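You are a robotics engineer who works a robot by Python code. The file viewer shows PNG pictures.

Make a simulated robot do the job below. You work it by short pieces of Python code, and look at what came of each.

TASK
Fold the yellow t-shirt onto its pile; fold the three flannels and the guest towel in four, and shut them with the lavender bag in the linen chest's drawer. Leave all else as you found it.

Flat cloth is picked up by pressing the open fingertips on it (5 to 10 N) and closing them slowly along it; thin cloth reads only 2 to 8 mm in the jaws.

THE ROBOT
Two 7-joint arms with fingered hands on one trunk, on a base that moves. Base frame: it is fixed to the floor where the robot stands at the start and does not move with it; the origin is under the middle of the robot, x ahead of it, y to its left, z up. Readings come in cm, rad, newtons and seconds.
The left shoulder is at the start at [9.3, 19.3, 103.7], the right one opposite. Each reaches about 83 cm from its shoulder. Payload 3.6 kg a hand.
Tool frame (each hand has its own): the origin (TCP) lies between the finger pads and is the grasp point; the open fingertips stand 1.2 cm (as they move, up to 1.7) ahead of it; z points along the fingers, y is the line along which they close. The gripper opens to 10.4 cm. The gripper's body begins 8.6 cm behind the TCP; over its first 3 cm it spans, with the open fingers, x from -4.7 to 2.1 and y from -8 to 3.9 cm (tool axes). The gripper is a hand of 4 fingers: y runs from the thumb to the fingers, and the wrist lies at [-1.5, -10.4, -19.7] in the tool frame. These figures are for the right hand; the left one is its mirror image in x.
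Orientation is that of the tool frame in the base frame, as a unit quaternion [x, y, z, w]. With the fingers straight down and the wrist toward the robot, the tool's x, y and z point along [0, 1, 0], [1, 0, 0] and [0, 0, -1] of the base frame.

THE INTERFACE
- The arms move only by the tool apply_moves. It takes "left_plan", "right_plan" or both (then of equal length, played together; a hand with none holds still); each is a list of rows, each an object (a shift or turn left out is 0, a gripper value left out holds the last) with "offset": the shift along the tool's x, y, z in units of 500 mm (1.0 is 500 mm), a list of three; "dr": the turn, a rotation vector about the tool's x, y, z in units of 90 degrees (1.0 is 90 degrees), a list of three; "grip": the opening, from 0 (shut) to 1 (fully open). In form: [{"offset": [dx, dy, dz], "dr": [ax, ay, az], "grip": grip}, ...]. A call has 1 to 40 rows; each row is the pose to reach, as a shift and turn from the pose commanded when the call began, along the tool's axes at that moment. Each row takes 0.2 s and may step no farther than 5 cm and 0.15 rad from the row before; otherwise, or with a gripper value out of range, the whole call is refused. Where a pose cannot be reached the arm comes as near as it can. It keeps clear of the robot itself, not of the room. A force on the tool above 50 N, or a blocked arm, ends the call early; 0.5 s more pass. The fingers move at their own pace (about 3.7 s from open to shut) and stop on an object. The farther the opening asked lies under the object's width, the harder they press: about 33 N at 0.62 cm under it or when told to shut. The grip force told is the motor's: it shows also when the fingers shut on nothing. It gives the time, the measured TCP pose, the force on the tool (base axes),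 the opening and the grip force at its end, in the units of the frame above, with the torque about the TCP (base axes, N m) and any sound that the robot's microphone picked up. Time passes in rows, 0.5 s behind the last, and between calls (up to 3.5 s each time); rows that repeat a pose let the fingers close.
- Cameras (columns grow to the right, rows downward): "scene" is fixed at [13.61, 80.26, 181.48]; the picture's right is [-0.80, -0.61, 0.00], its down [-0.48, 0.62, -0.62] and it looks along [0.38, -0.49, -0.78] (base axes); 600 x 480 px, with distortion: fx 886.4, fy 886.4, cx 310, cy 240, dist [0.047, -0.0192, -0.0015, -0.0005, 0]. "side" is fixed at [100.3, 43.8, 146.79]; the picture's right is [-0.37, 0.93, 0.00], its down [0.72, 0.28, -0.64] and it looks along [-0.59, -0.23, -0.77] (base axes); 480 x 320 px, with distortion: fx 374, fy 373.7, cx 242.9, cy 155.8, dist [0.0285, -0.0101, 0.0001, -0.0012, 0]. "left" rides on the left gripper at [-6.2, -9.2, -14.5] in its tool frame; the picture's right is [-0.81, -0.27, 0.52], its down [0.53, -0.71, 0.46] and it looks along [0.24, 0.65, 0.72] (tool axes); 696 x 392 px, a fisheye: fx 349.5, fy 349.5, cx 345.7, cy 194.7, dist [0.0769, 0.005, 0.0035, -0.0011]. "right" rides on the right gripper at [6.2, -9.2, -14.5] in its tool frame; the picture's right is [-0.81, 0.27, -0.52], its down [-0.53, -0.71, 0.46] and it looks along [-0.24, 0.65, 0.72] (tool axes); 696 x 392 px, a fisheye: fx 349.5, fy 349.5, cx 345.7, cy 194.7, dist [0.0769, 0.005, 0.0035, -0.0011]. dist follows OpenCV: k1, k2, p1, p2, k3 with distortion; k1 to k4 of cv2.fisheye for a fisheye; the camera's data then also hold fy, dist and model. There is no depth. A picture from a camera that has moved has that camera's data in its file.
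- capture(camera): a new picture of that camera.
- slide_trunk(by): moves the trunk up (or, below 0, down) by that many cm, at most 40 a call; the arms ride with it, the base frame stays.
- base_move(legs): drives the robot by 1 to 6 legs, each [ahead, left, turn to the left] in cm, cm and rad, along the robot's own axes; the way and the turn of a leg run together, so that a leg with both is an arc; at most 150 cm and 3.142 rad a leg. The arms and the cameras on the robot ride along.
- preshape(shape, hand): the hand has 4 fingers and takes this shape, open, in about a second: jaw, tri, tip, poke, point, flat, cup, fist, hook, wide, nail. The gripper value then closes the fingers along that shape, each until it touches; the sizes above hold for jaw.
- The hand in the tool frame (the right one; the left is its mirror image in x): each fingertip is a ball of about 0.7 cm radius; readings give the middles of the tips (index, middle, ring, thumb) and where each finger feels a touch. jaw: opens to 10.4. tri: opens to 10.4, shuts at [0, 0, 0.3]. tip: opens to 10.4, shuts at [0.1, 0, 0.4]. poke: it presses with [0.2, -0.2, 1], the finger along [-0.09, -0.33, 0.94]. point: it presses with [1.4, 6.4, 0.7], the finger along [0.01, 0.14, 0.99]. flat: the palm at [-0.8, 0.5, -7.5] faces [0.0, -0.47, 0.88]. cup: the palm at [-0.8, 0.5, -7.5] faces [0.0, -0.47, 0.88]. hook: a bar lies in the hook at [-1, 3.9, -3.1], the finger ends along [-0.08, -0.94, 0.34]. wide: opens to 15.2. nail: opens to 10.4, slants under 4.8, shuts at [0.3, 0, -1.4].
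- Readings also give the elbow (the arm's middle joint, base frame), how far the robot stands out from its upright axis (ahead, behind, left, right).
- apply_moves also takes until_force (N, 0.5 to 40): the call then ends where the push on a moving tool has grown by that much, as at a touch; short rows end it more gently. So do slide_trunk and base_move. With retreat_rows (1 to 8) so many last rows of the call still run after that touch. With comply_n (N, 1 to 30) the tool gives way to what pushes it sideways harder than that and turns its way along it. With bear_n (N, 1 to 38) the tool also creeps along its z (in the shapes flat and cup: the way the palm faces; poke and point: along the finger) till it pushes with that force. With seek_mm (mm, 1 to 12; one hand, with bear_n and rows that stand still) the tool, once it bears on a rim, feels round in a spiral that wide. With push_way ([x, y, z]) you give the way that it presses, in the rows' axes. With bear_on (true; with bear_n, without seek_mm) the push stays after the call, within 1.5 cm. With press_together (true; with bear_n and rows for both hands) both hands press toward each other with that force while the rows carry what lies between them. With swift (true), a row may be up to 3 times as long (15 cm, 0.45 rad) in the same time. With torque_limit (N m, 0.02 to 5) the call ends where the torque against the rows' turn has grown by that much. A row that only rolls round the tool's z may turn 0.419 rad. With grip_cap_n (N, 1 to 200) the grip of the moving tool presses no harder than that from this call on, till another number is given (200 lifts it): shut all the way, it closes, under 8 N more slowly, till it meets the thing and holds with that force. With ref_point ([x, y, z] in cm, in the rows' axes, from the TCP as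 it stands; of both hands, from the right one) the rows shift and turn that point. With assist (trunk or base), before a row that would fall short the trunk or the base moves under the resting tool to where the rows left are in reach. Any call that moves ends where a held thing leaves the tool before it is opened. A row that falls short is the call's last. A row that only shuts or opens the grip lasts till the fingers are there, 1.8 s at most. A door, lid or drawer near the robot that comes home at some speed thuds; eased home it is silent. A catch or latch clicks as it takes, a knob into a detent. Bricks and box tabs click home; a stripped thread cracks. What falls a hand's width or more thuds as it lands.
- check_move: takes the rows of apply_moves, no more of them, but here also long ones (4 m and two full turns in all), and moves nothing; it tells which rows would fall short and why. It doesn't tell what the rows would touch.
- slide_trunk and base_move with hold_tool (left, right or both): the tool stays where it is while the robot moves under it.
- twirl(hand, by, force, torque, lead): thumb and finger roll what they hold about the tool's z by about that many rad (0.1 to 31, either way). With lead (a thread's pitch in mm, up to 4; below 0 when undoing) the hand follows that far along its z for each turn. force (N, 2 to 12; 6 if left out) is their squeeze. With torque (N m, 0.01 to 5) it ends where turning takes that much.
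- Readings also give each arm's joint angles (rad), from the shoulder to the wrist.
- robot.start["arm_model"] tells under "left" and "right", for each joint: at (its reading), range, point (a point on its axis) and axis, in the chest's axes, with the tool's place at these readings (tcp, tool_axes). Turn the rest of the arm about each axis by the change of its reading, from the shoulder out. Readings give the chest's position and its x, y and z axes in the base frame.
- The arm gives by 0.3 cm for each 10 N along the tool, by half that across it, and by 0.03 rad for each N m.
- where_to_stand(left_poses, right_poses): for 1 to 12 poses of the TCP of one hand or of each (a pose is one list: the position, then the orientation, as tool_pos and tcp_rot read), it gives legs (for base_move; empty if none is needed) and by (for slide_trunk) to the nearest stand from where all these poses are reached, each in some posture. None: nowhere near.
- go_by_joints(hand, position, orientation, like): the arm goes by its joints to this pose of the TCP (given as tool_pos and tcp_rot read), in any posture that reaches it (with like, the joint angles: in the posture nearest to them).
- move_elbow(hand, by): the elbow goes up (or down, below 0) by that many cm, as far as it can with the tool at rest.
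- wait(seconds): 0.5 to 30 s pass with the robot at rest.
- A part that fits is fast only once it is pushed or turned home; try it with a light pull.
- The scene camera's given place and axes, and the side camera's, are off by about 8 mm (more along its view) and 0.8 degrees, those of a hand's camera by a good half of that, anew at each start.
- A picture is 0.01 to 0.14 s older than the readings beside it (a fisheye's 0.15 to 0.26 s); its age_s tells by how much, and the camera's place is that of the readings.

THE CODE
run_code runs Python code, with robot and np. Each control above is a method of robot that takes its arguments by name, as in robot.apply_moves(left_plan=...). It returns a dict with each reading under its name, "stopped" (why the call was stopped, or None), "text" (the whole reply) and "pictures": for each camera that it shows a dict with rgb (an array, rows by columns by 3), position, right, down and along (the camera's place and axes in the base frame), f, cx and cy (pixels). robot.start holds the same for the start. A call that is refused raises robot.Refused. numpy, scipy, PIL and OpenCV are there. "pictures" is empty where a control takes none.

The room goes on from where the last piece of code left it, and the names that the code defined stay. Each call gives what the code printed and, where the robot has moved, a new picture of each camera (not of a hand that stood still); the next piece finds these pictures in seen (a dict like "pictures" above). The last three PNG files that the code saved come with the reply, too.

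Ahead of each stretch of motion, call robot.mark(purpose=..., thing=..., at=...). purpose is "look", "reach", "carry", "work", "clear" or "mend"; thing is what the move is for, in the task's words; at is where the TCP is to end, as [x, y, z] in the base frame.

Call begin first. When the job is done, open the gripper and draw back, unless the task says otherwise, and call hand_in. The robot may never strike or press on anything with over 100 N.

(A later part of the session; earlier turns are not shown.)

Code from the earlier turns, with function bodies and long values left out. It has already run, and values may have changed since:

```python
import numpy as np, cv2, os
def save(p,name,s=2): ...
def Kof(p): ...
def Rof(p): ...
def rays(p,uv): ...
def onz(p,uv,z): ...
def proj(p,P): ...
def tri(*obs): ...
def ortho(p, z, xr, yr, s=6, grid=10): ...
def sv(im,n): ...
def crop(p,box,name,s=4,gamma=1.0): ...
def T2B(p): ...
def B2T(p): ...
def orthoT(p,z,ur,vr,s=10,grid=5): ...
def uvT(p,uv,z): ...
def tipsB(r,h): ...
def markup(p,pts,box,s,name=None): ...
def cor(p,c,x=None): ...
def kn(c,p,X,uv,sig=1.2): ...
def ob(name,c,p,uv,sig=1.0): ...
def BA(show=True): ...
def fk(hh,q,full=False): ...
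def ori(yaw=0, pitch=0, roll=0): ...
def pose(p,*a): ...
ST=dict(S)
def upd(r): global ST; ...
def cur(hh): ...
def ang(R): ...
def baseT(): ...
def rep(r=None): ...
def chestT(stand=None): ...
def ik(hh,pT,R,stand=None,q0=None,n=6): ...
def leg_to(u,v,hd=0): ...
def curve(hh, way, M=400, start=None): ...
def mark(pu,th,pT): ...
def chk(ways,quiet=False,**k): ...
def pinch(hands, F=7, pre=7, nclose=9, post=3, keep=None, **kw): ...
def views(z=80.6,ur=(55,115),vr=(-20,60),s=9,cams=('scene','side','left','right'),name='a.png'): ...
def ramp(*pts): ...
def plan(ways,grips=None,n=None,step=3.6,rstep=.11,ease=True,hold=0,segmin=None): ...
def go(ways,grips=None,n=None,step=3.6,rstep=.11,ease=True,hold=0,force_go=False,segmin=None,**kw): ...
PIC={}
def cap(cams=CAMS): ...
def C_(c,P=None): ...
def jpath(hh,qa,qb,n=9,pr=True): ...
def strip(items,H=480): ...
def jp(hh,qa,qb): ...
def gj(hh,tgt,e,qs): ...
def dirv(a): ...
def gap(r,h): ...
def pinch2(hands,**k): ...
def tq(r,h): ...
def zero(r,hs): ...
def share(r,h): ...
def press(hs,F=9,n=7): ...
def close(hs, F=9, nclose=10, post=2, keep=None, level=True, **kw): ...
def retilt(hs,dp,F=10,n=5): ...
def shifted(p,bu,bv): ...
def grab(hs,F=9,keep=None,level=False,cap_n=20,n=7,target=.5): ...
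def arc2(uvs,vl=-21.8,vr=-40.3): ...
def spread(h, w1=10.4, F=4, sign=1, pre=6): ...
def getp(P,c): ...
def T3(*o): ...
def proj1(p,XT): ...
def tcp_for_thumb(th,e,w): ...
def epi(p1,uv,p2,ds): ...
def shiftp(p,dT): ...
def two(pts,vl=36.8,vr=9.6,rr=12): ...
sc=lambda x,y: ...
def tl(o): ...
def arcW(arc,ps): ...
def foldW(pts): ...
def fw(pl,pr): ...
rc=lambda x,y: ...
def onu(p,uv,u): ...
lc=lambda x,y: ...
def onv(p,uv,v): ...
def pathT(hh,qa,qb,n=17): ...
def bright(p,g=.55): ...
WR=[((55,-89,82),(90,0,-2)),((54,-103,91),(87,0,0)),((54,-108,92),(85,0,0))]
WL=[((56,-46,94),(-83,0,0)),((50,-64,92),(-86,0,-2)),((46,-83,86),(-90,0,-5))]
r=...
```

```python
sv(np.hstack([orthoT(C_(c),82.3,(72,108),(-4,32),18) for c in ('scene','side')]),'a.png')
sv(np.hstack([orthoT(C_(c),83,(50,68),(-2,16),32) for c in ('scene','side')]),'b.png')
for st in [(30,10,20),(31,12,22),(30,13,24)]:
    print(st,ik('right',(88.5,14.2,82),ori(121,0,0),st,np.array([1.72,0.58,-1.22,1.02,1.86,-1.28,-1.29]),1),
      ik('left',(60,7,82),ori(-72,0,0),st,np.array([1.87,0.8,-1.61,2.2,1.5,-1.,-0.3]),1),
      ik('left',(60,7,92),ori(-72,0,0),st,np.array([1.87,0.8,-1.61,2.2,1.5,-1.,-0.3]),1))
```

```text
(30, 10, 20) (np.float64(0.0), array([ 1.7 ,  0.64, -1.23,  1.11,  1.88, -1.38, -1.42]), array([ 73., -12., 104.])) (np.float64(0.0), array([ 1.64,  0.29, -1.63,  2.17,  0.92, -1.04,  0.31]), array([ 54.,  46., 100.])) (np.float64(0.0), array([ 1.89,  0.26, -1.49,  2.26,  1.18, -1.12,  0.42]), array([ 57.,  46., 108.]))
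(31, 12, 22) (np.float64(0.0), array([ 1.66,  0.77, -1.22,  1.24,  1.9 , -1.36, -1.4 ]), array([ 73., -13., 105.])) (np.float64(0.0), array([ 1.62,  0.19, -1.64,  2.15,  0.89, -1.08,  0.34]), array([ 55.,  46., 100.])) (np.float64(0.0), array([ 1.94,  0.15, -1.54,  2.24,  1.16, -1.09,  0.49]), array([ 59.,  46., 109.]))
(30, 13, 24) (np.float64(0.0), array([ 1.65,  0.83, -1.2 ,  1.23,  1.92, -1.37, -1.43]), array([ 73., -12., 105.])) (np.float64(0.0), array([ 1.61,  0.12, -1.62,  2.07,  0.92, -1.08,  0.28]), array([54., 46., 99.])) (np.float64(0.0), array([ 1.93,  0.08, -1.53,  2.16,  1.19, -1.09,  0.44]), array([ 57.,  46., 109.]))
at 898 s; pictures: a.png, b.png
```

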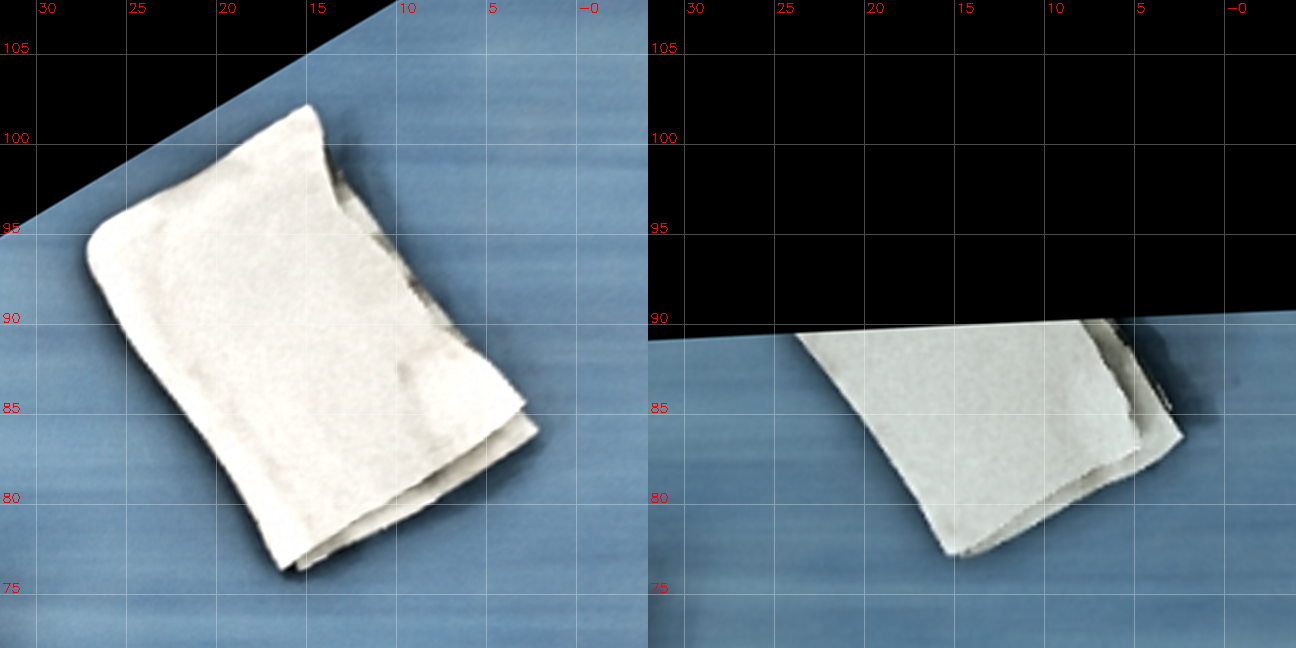

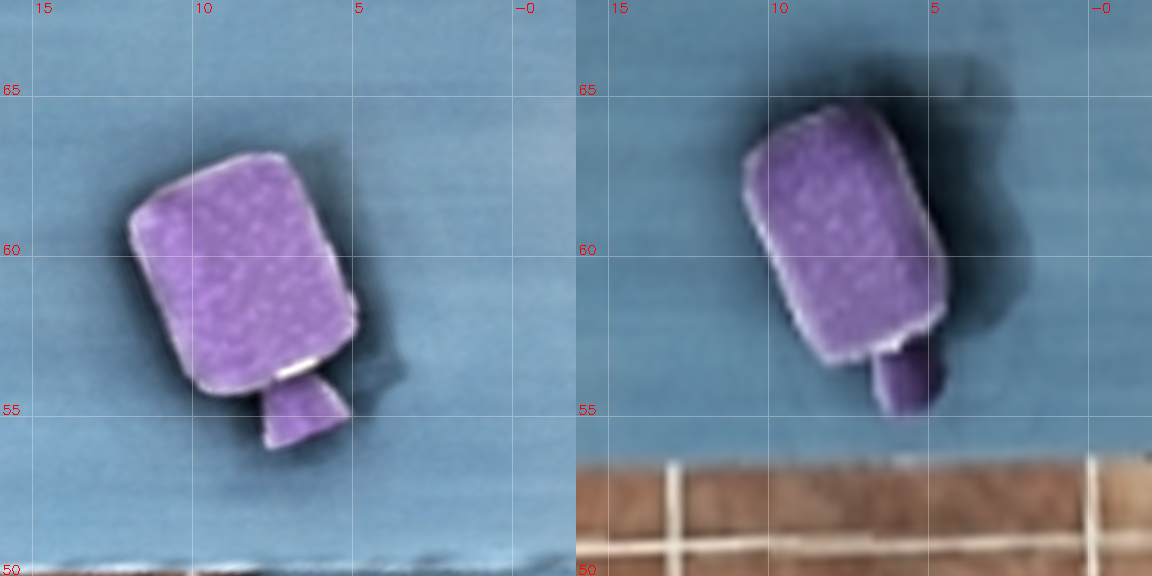

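```python
mark('reach','lavender bag and guest towel',(88.3,14,82.5))
r=go({'left':[((46,-73,89),(-88,0,0)),((44,-72,93),(-89,0,0))],'right':[((60,-100,95),(90,0,0)),((65,-92,96),(93,0,0))]},grips={'left':8.2,'right':8.0})
b=baseT();l1=leg_to(16,-36,0)
sav=ST['robot x, y, heading']
def leg_from(b,u,v,hd):
    th=np.radians(hd-b[2]);a=np.radians(b[2])
    d=np.array([[np.cos(a),np.sin(a)],[-np.sin(a),np.cos(a)]])@np.array([u-b[0],v-b[1]])
    if abs(th)>1e-4:
        V=np.array([[np.sin(th),-(1-np.cos(th))],[1-np.cos(th),np.sin(th)]])/th; d=np.linalg.solve(V,d)
    return [float(d[0]),float(d[1]),float(th)]
l2=leg_from((16,-36,0),31,12,22);print(l1,l2)
r=robot.base_move(legs=[l1,l2]);rep(r)
cap()
sv(np.hstack([orthoT(C_(c),82.3,(72,108),(-4,32),14) for c in ('scene','side','right')]),'a.png')
sv(np.hstack([orthoT(C_(c),82.5,(50,68),(-2,16),26) for c in ('side','left')]),'b.png')
```

```text
t 900.0 stopped: None []
  left [ 44.1 -72.   93. ] ypr [-89.   0.  -0.] F [ 0.4 -0.1 -0.3] w 8.11 gf 0.1 elb [ 50. -35. 103.] q [ 1.7   0.34 -1.26  2.26  1.2  -1.31  0.27]
  right [ 65. -92.  96.] ypr [93. -0.  0.] F [ 0.1 -0.7  0.1] w 7.7 gf 0.1 elb [  39. -106.  110.] q [ 1.77  1.02 -1.    1.33  1.96 -1.66 -1.28]
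  base [ 13.6 -61.6  -0.3] chest [ 19.4 -61.5 115. ] trunk [-37.3, 16.3] out [58.0, 27.0, 34.0, 53.0]
[2.368409693464111, 25.642375893575505, 0.0046125578789226185] [24.030590461217567, 44.52901316840939, 0.3839724354387525]
t 906.9 stopped: None []
  left [63.  13.8 92.9] ypr [-67.   0.  -0.] F [ 0.3  0.2 -0.2] w 8.11 gf 0.1 elb [ 54.  51. 103.] q [ 1.69  0.34 -1.26  2.26  1.2  -1.31  0.27]
  right [89.9  3.2 96. ] ypr [115.  -0.   0.] F [ 0.4 -0.4 -0.1] w 7.7 gf 0.1 elb [ 71. -20. 110.] q [ 1.77  1.02 -0.99  1.33  1.96 -1.66 -1.28]
  base [30.8 11.9 22. ] chest [ 36.3  14.1 115. ] trunk [-37.3, 16.3] out [58.0, 27.0, 34.0, 53.0]
at 907 s; pictures: scene, right, left, side, a.png, b.png
```

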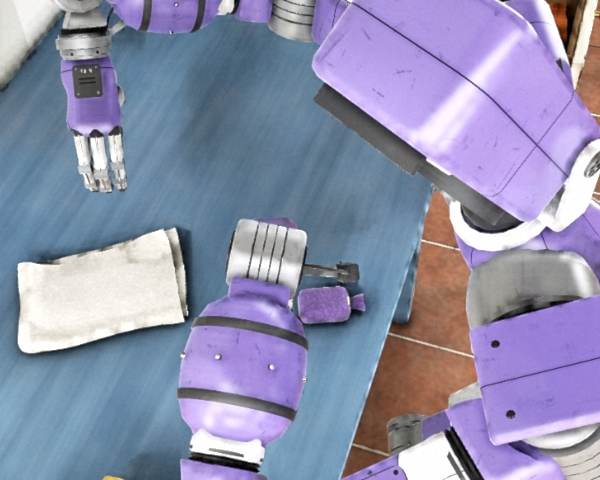

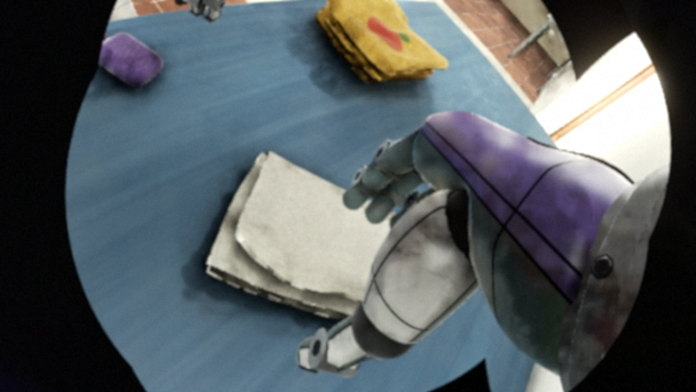

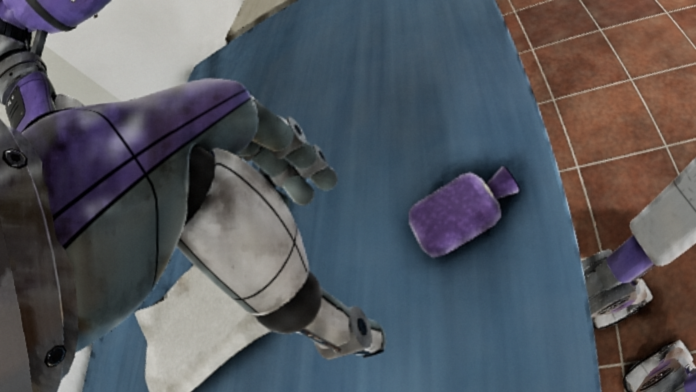

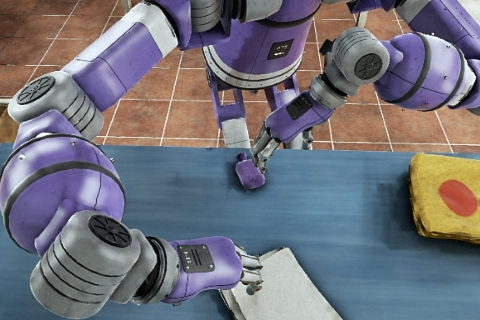

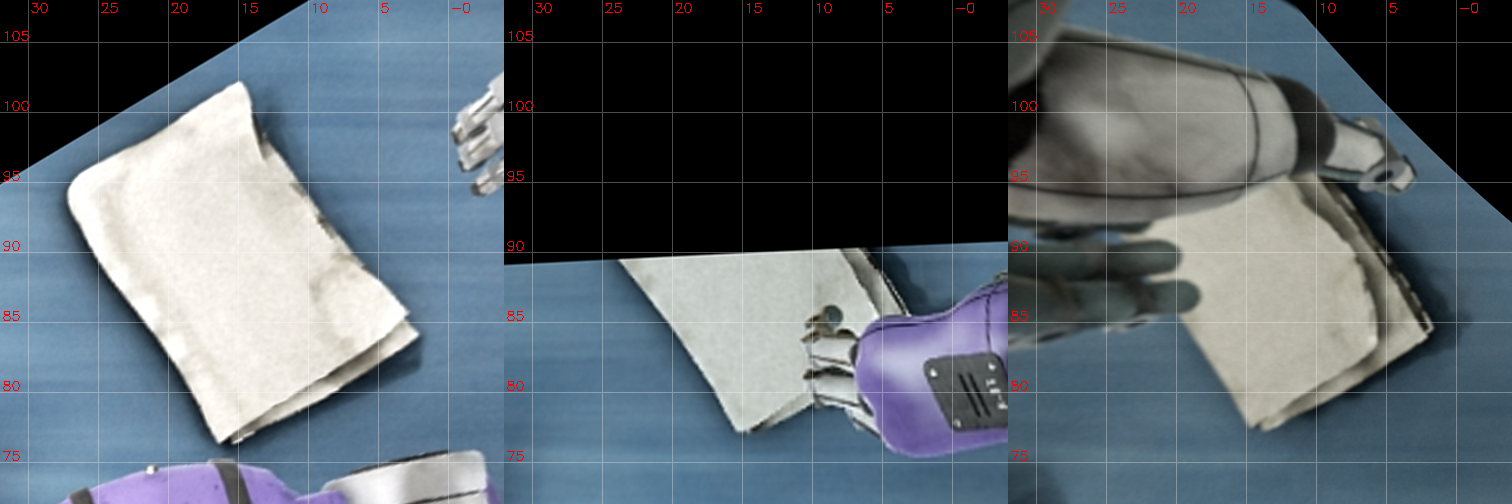

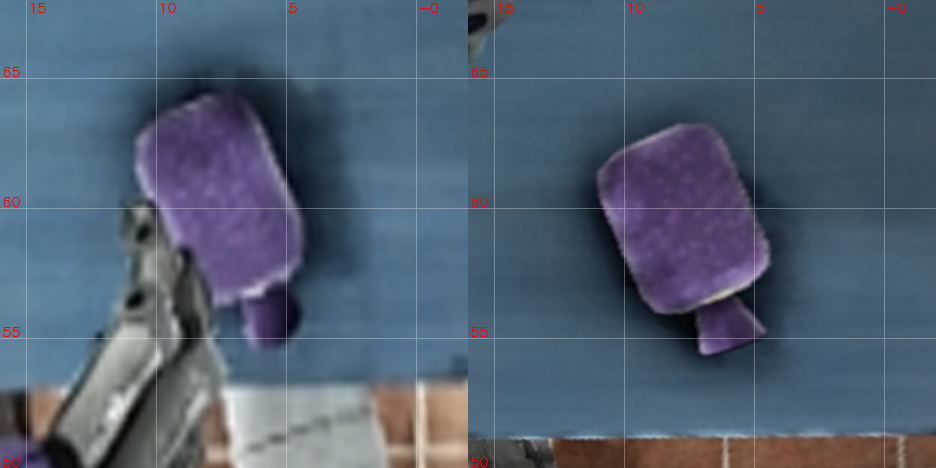

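```python
r=go({'left':[((60,8.2,87),(-67,0,0)),((59.3,7.3,81.9),(-67,0,0))],'right':[((89,13,89.5),(121,0,0)),((88.8,14.85,84.8),(122,0,0))]},grips={'left':8.0,'right':7.4},segmin=[3,3])
rows=[{'offset':[0,0,0],'grip':float(g/10.4)} for g in (6.5,5.5,4.5,3.5,3.0,3.0)]
r=robot.apply_moves(left_plan=rows,grip_cap_n=9);rep(r);print(r['left_fingertips'])
zero(r,['right'])
r,s=press(['right'],10,10)
cap()
sv(strip([(PIC['left'],(200,120,560,392)),(PIC['right'],(100,80,500,392))],520),'b.png')
sv(np.hstack([orthoT(C_(c),82.3,(72,108),(-4,32),18) for c in ('scene','right')]),'a.png')
```

```text
t 909.1 stopped: None []
  left [59.3  7.3 81.8] ypr [-67.  -0.  -0.] F [ 0.3 -0.1 -0.2] w 7.98 gf 0.0 elb [53. 46. 96.] q [ 1.47  0.21 -1.54  2.2   0.78 -1.22  0.36]
  right [88.8 14.9 84.8] ypr [122.  -0.  -0.] F [ 0.4 -0.4 -0.2] w 7.38 gf 0.0 elb [ 74. -12. 104.] q [ 1.65  0.73 -1.09  1.24  1.83 -1.46 -1.35]
  base [30.8 12.  22. ] chest [ 36.2  14.2 115. ] trunk [-37.3, 16.3] out [63.0, 27.0, 29.0, 46.0]
t 911.6 stopped: None [('left_touch', [[-0.64, 2.62, 0.36], [1.1, 2.46, 0.28], [2.77, 2.34, -0.06], [-0.13, -2.37, 0.26]])]
  left [59.3  7.3 81.9] ypr [-67.  -0.  -0.] F [ 0.3  0.1 -0.1] w 4.63 gf 9.3 elb [53. 46. 96.] q [ 1.47  0.21 -1.54  2.2   0.78 -1.22  0.36]
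  right [88.8 14.9 84.8] ypr [122.  -0.  -0.] F [ 0.4 -0.4 -0.2] w 7.38 gf 0.0 elb [ 74. -12. 104.] q [ 1.65  0.73 -1.09  1.24  1.83 -1.46 -1.35]
  base [30.8 12.  22. ] chest [ 36.2  14.2 115. ] trunk [-37.3, 16.3] out [63.0, 27.0, 29.0, 46.0]
[[-0.67, 3.12, 0.4], [1.08, 3.08, 0.3], [2.67, 2.96, 0.02], [-0.13, -2.99, 0.34]]
t 913.9 stopped: None [('left_touch', [[-0.6, 2.62, 0.38], [1.1, 2.47, 0.34], [2.68, 2.53, 0.0], [0.15, -2.41, 0.24]])]
  left [59.2  7.3 81.9] ypr [-67.  -0.  -0.] F [ 0.2  0.  -0.1] w 4.58 gf 8.9 elb [53. 46. 96.] q [ 1.47  0.21 -1.54  2.2   0.78 -1.22  0.36]
  right [88.8 14.9 82.4] ypr [122.   0.  -0.] F [-0.9 -2.4  9. ] w 7.59 gf 0.0 elb [ 73. -11. 103.] q [ 1.6   0.71 -1.08  1.2   1.81 -1.43 -1.39]
  base [30.8 12.  22. ] chest [ 36.2  14.2 115. ] trunk [-37.3, 16.3] out [63.0, 27.0, 29.0, 45.0]
right Fz 9.2 load at y 1.19 thumb share 0.35 tips z [81.9  82.   82.41 82.06]
at 914 s; pictures: scene, right, left, side, b.png, a.png
```

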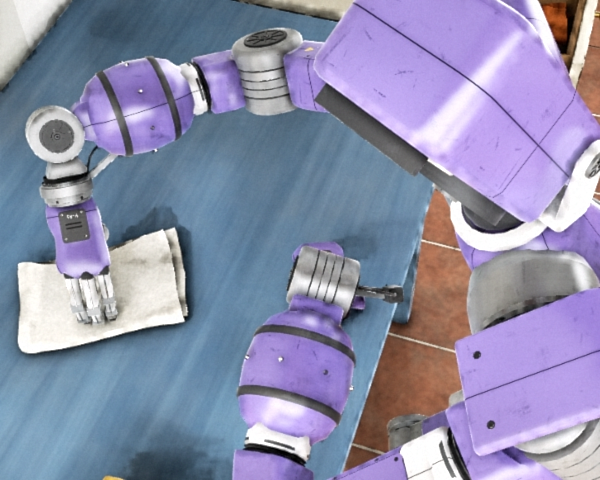

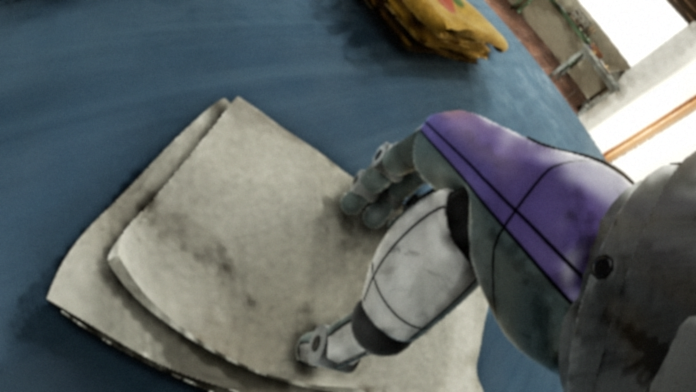

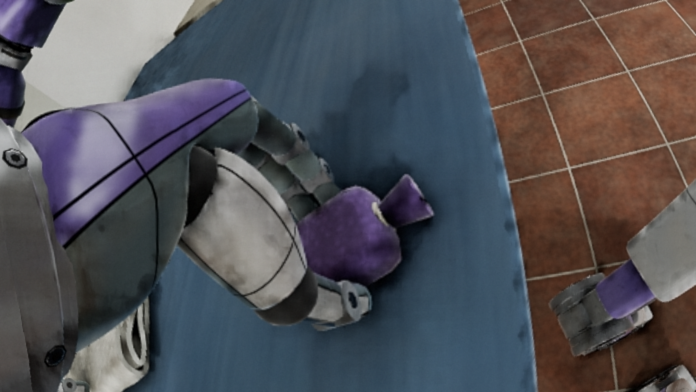

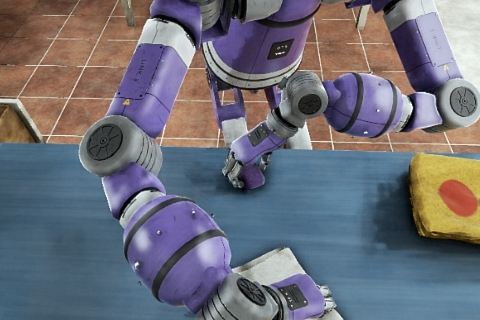

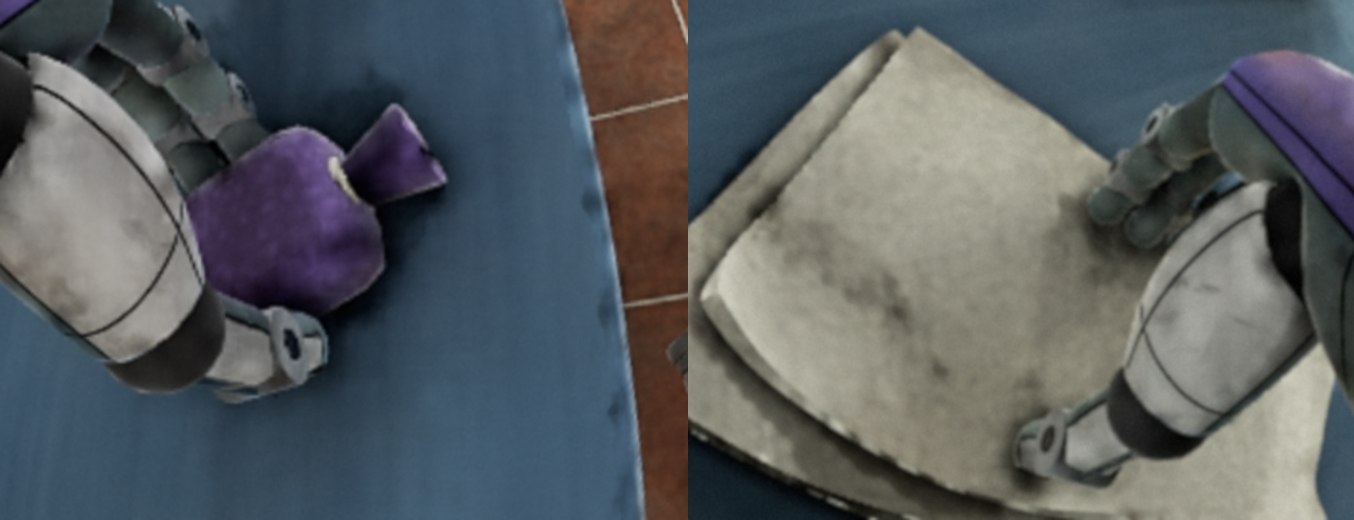

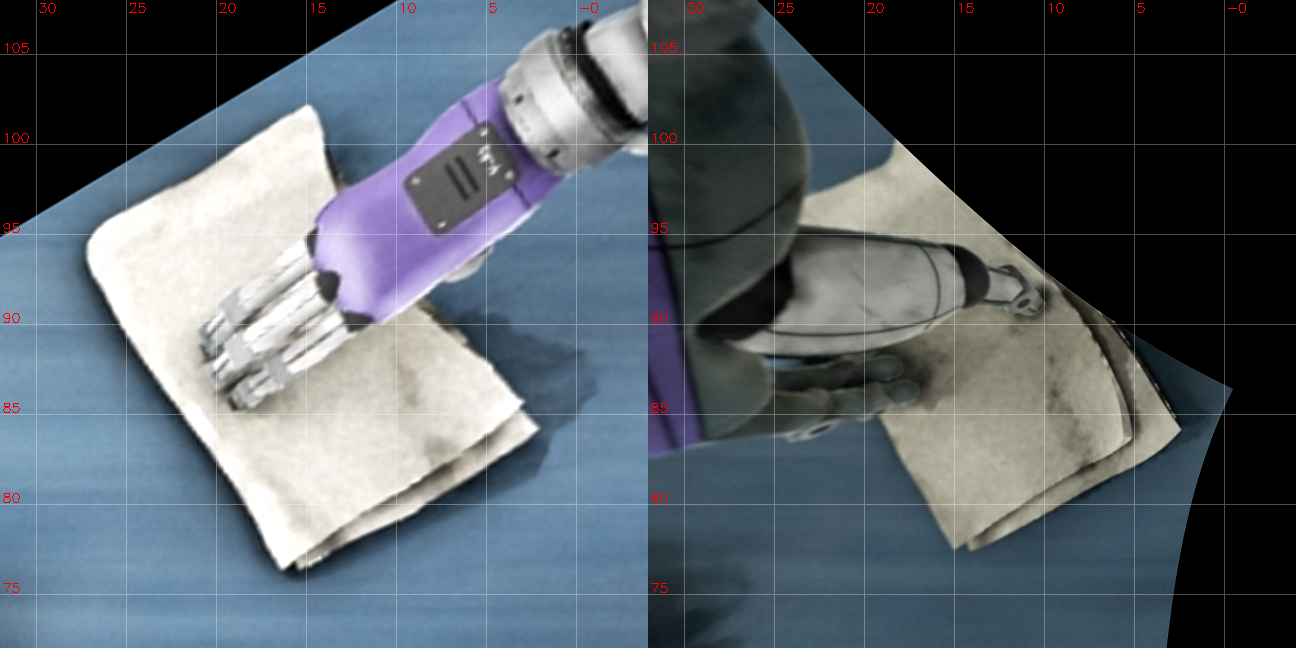

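```python
mark('work','guest towel',(88.8,14.9,82.3))
ok=close(['right'],F=10,nclose=13,level=False,grip_cap_n=22)
cap()
sv(strip([(PIC['left'],(30,270,200,392)),(PIC['right'],(60,60,500,392))],560),'b.png')
sv(strip([(PIC['scene'],(0,200,220,380)),(PIC['side'],(200,220,360,320))],480),'a.png')
```

```text
t 918.8 stopped: None [('left_touch', [[-0.59, 2.68, 0.38], [1.12, 2.52, 0.33], [2.71, 2.55, -0.05], [-0.01, -2.4, 0.3]])]
  left [59.2  7.3 81.9] ypr [-67.  -0.   0.] F [ 0.2 -0.1 -0.1] w 4.52 gf 9.2 elb [53. 46. 96.] q [ 1.47  0.21 -1.54  2.2   0.78 -1.22  0.36]
  right [88.8 15.1 82.2] ypr [122.   0.  -0.] F [-1.1 -0.5 10.9] w 2.18 gf 22.1 elb [ 73. -11. 103.] q [ 1.6   0.71 -1.08  1.2   1.81 -1.43 -1.4 ]
  base [30.8 12.  22. ] chest [ 36.2  14.2 115. ] trunk [-37.3, 16.3] out [63.0, 27.0, 29.0, 45.0]
right gap,thumb z (3.29, 0.2) [[87.4, 16.4, 81.8], [88.7, 17.3, 81.9], [90.2, 18.0, 82.3], [89.4, 13.8, 82.0]]
HOLD OK
at 919 s; pictures: scene, right, side, b.png, a.png
```

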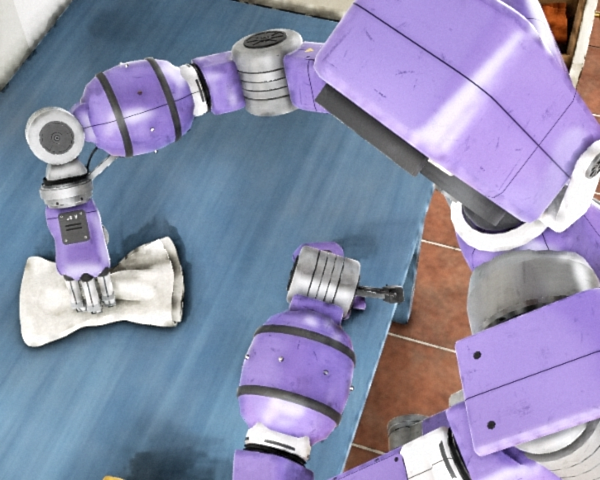

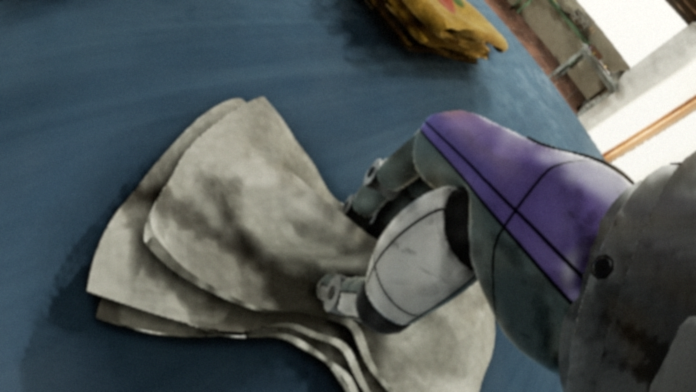

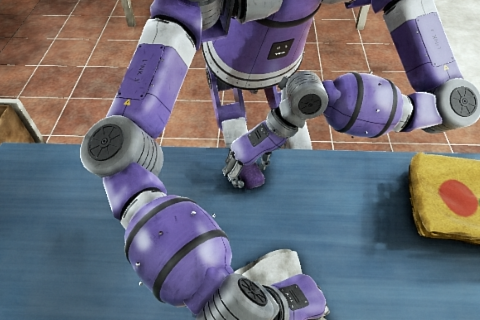

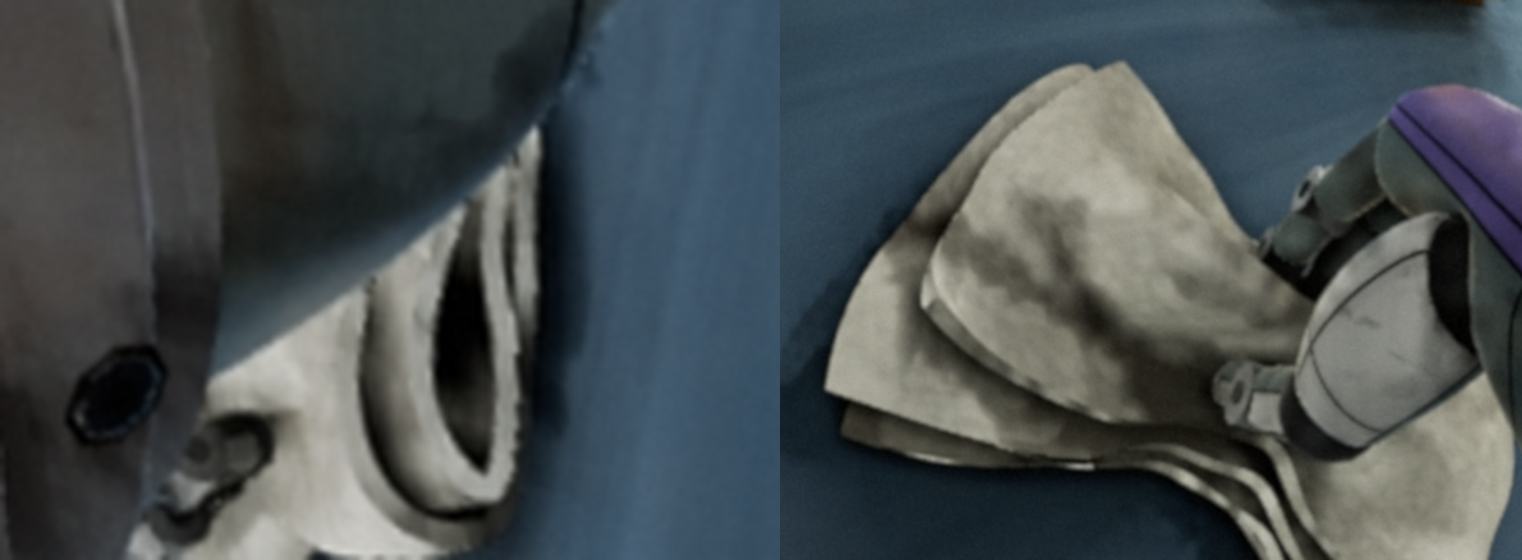

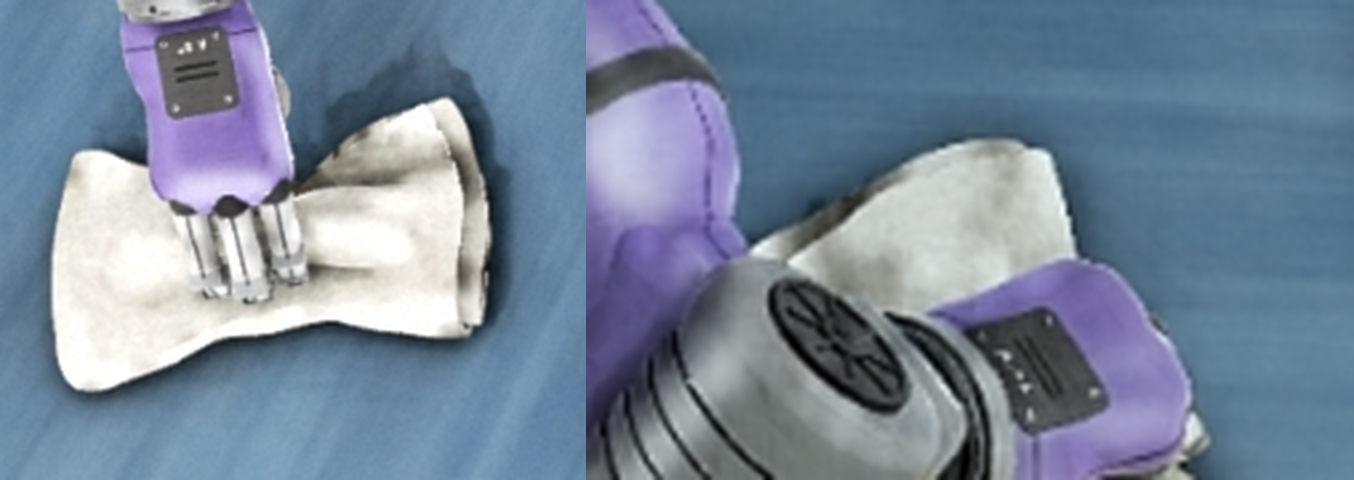

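```python
mark('carry','guest towel and lavender bag',(86,13,91))
r=go({'right':[((88.7,15,85),(122,0,0)),((87,13.5,91),(120,0,0))],'left':[((59.3,7.8,86),(-67,0,0)),((61,24,93),(-45,0,0))]},segmin=[3,3])
print(gap(r,'right'))
cap()
sv(strip([(PIC['left'],(200,0,560,392)),(PIC['right'],(60,60,500,392))],640),'b.png')
sv(strip([(PIC['scene'],(0,170,220,380)),(PIC['side'],(180,200,360,320))],520),'a.png')
```

```text
t 921.4 stopped: None [('left_touch', [[-0.49, 2.59, 0.37], [1.04, 2.49, 0.34], [2.73, 2.5, -0.05], [-0.02, -2.54, 0.29]])]
  left [61.2 24.1 93. ] ypr [-45.   0.  -0.] F [ 0.5 -0.1 -0.3] w 4.58 gf 9.1 elb [ 45.  58. 103.] q [ 1.62  0.7  -1.14  2.51  1.12 -1.36  0.51]
  right [87.  13.3 91. ] ypr [120.  -0.   0.] F [ 0.4 -0.4 -0.9] w 1.72 gf 21.7 elb [ 73. -15. 106.] q [ 1.68  0.83 -1.01  1.42  1.86 -1.53 -1.18]
  base [30.8 12.  22. ] chest [ 36.3  14.2 115. ] trunk [-37.3, 16.3] out [61.0, 27.0, 44.0, 48.0]
(3.1, 0.21)
at 922 s; pictures: scene, right, left, side, b.png, a.png
```

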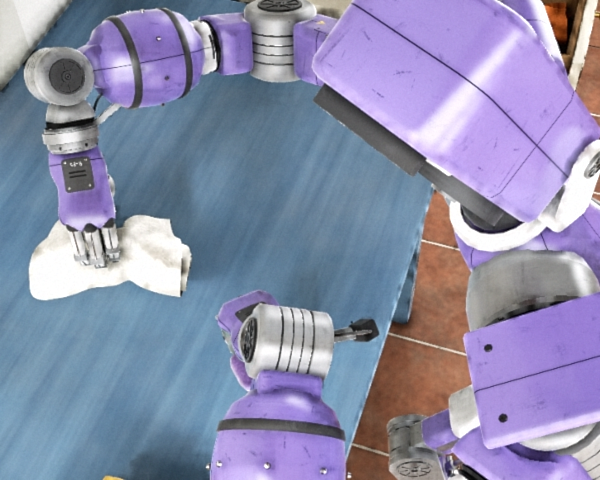

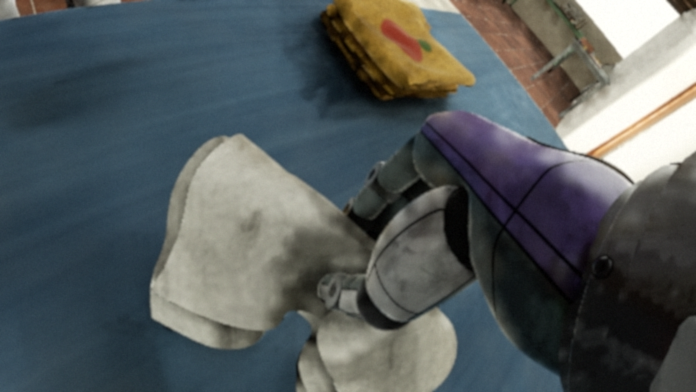

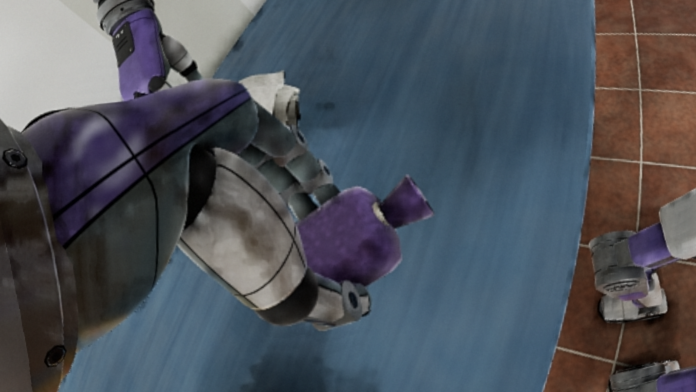

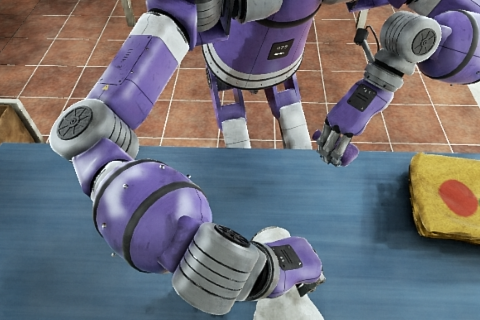

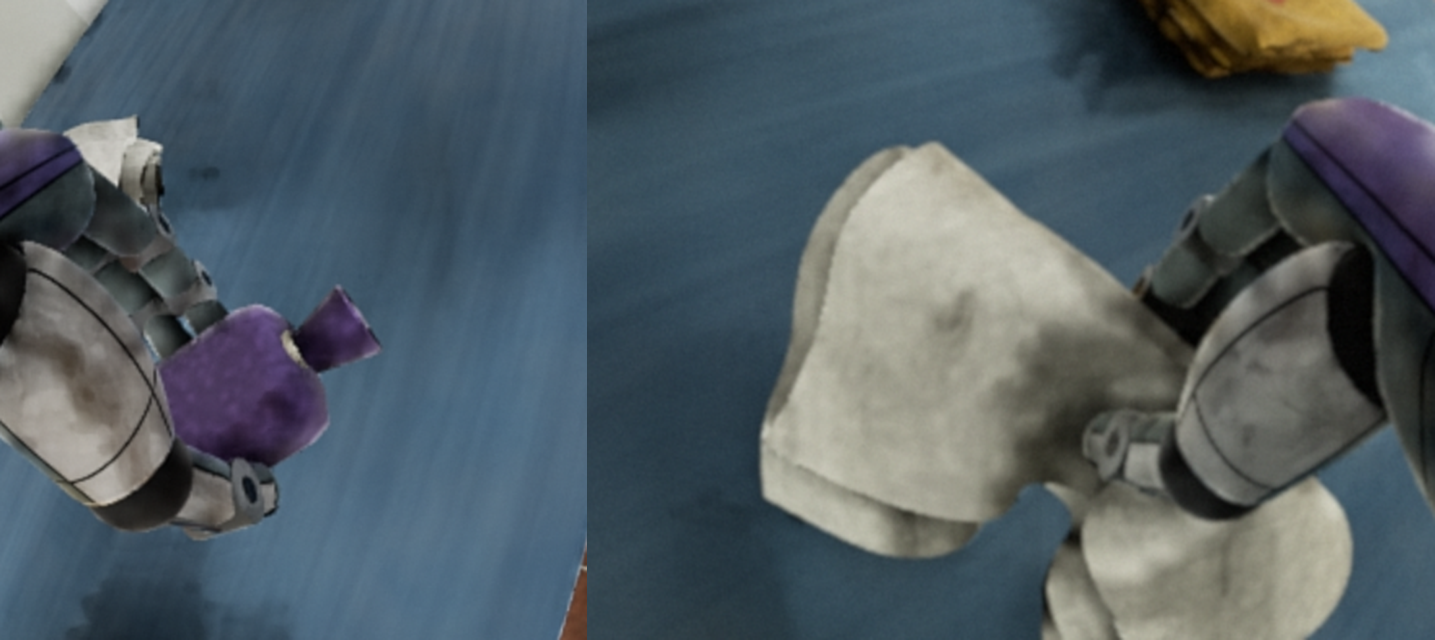

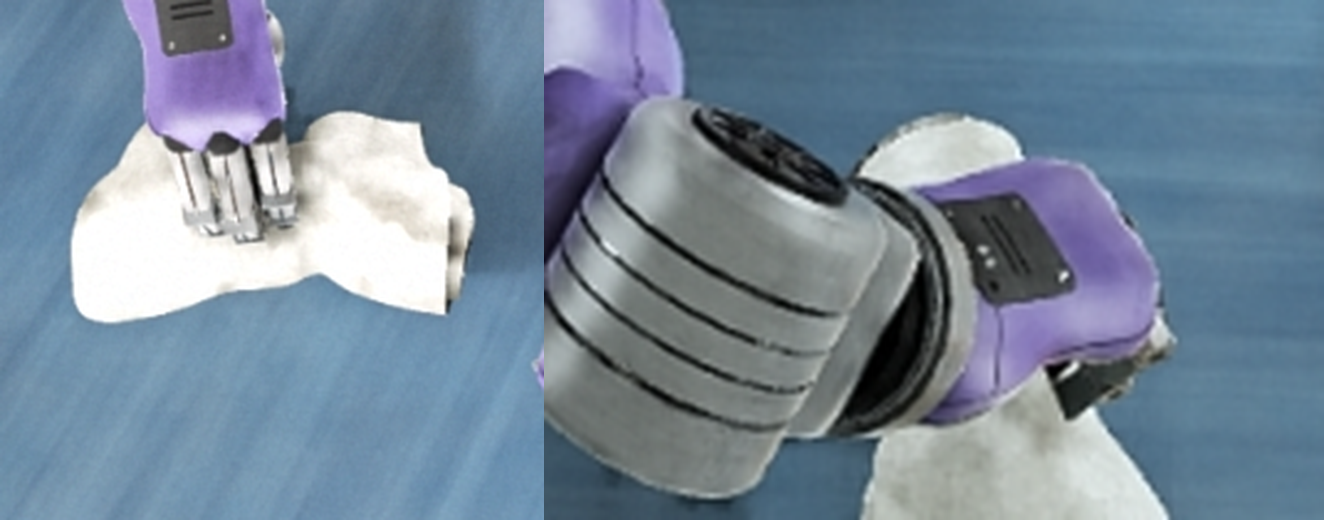

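```python
print('near spine',T3((C_('scene'),(181,297)),(C_('right'),(241,134))))
print('near top free',T3((C_('scene'),(169,219)),(C_('right'),(155,289)),(C_('left'),(284,71))))
for z in (84,86,88):
    print(z,'far spine corner',uvT(C_('scene'),(35,299),z),' 2nd layer near corner',uvT(C_('right'),(152,318),z))
crop(PIC['left'],(230,55,330,155),'a.png',10,.9)
crop(PIC['scene'],(10,195,210,315),'b.png',6,2.5)
crop(PIC['side'],(235,215,345,320),'c.png',8,1.5)
```

```text
near spine (array([76.3, 15.4, 86.9]), [0.32, 0.32])
near top free (array([82.9,  5. , 87.9]), [0.14, 0.26, 0.18])
84 far spine corner [[95.9 20.3 84. ]]  2nd layer near corner [[83.6  4.9 84. ]]
86 far spine corner [[94.8 21.3 86. ]]  2nd layer near corner [[83.9  4.6 86. ]]
88 far spine corner [[93.6 22.4 88. ]]  2nd layer near corner [[84.1  4.4 88. ]]
at 922 s; pictures: a.png, b.png, c.png
```

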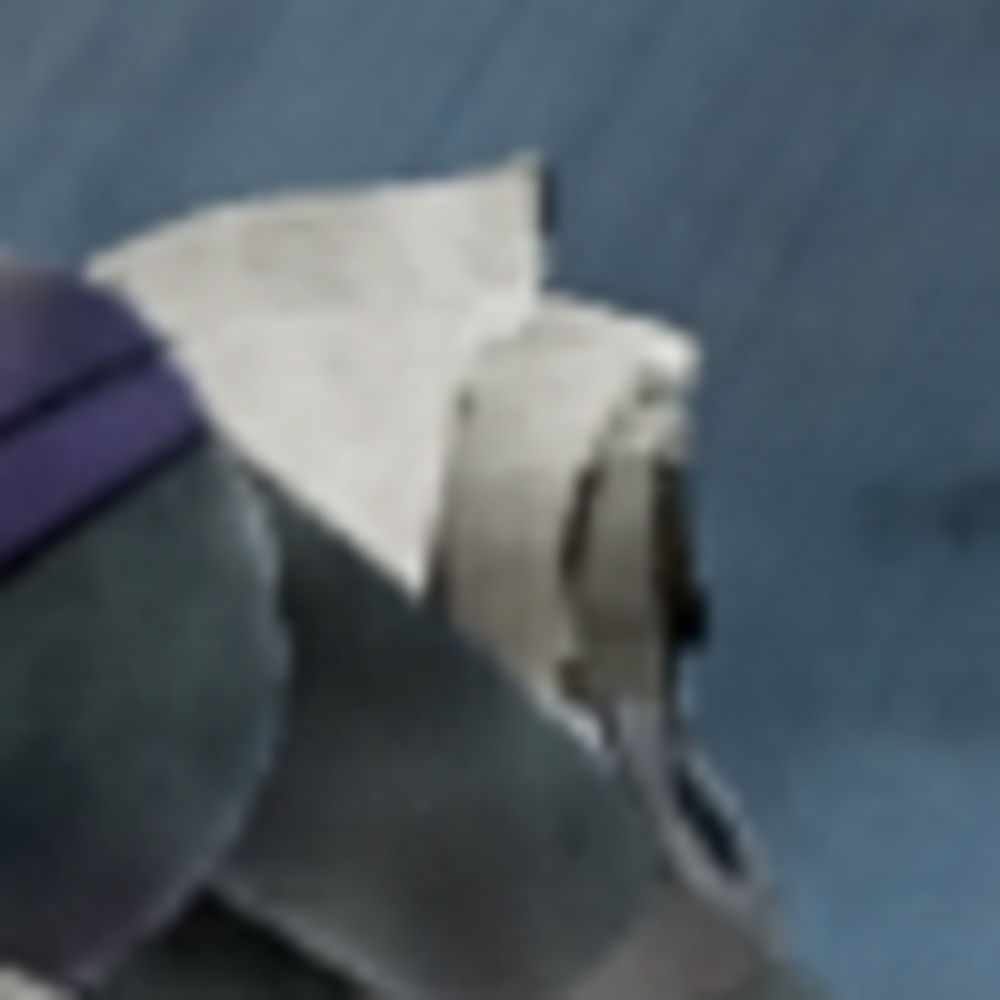

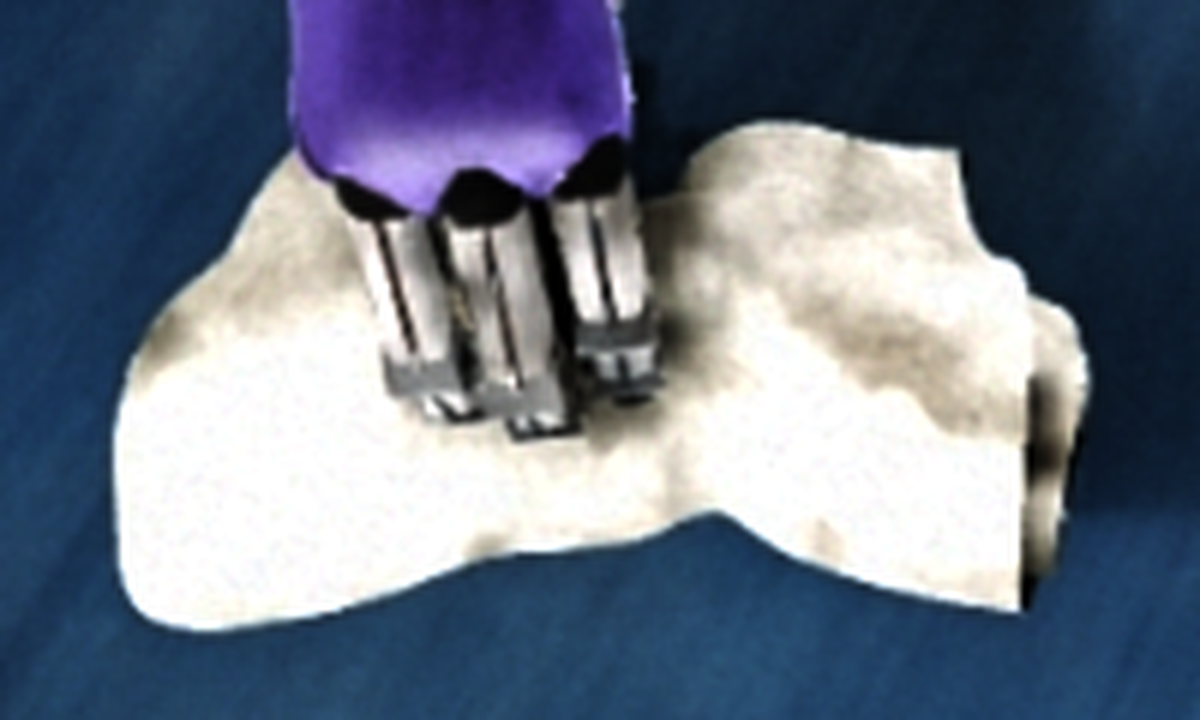

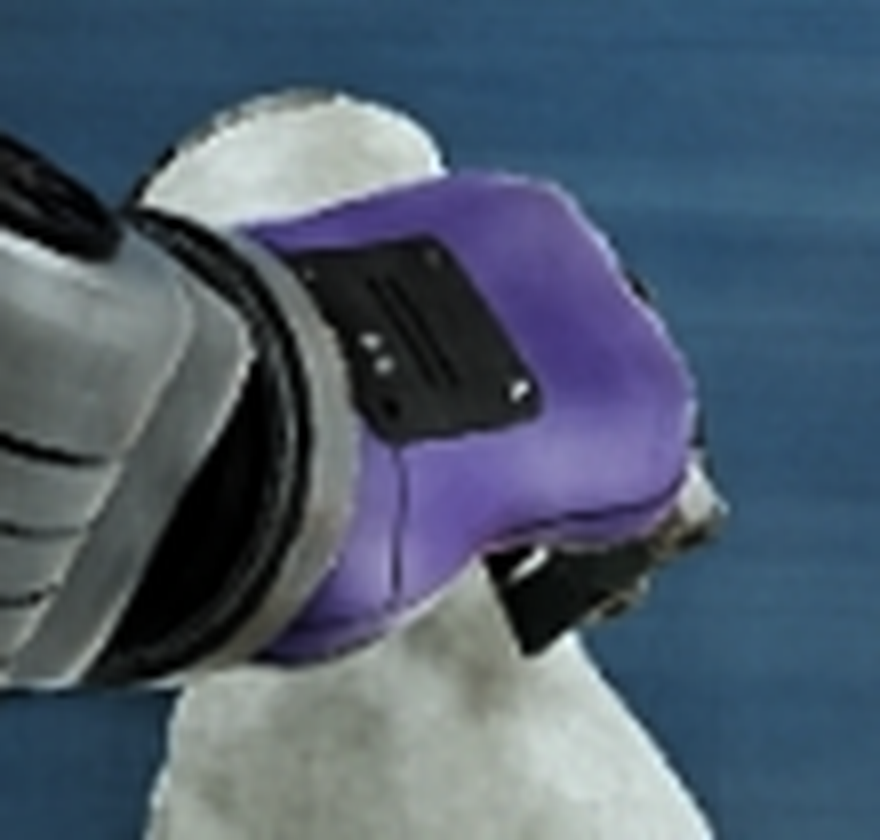

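```python
mark('carry','guest towel',(50,-69,63.6))
r=go({'right':[((83.5,12.5,93.5),(117,0,0)),((78.5,11.5,94),(113,0,0))],'left':[((60.5,32,95),(-52,0,0)),((59.5,40,96),(-58,0,0))]},step=2.8)
b=baseT()
l1=leg_from(b,14,-36,0);l2=leg_from((14,-36,0),14,-70,0);print(l1,l2)
r=robot.base_move(legs=[l1,l2]);rep(r)
print(gap(r,'right'))
cap()
sv(np.vstack([PIC['left']['rgb'],PIC['right']['rgb']]).astype(np.uint8),'a.png')
crop(PIC['left'],(200,0,560,260),'b.png',3.5,.6)
```

```text
t 923.7 stopped: None [('left_touch', [[-0.58, 2.55, 0.41], [1.06, 2.5, 0.34], [2.7, 2.32, 0.04], [-0.02, -2.48, 0.29]])]
  left [59.3 40.  96.1] ypr [-58.  -0.   0.] F [ 0.2  0.  -0.3] w 4.6 gf 8.8 elb [ 31.  64. 109.] q [ 1.57  1.24 -0.9   2.31  1.79 -1.2  -0.4 ]
  right [78.5 11.6 94. ] ypr [113.   0.  -0.] F [ 0.6 -0.5 -0.8] w 1.69 gf 21.8 elb [ 69. -22. 108.] q [ 1.61  1.09 -0.96  1.92  1.9  -1.36 -0.84]
  base [30.8 12.  22. ] chest [ 36.2  14.2 115. ] trunk [-37.3, 16.3] out [51.0, 27.0, 55.0, 53.0]
[-25.82585428600733, -44.13319007134676, -0.3833874421210774] [0.0, -34.0, 0.0]
t 931.3 stopped: None [('left_touch', [[-0.59, 2.57, 0.38], [1.12, 2.55, 0.44], [2.77, 2.46, 0.07], [-0.01, -2.53, 0.3]])]
  left [ 50.5 -55.4  96.1] ypr [-80.  -0.   0.] F [ 0.4 -0.4 -0.2] w 4.58 gf 8.9 elb [ 33. -22. 109.] q [ 1.57  1.24 -0.91  2.31  1.79 -1.2  -0.4 ]
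  right [ 57.3 -89.1  94. ] ypr [90.  0. -0.] F [ 0.2 -0.8 -0.9] w 1.46 gf 22.0 elb [  36. -116.  108.] q [ 1.61  1.09 -0.96  1.92  1.9  -1.36 -0.84]
  base [ 13.3 -70.3  -0.7] chest [ 19.3 -70.4 115. ] trunk [-37.3, 16.3] out [51.0, 27.0, 55.0, 53.0]
(3.06, 0.15)
at 932 s; pictures: scene, right, left, side, a.png, b.png
```

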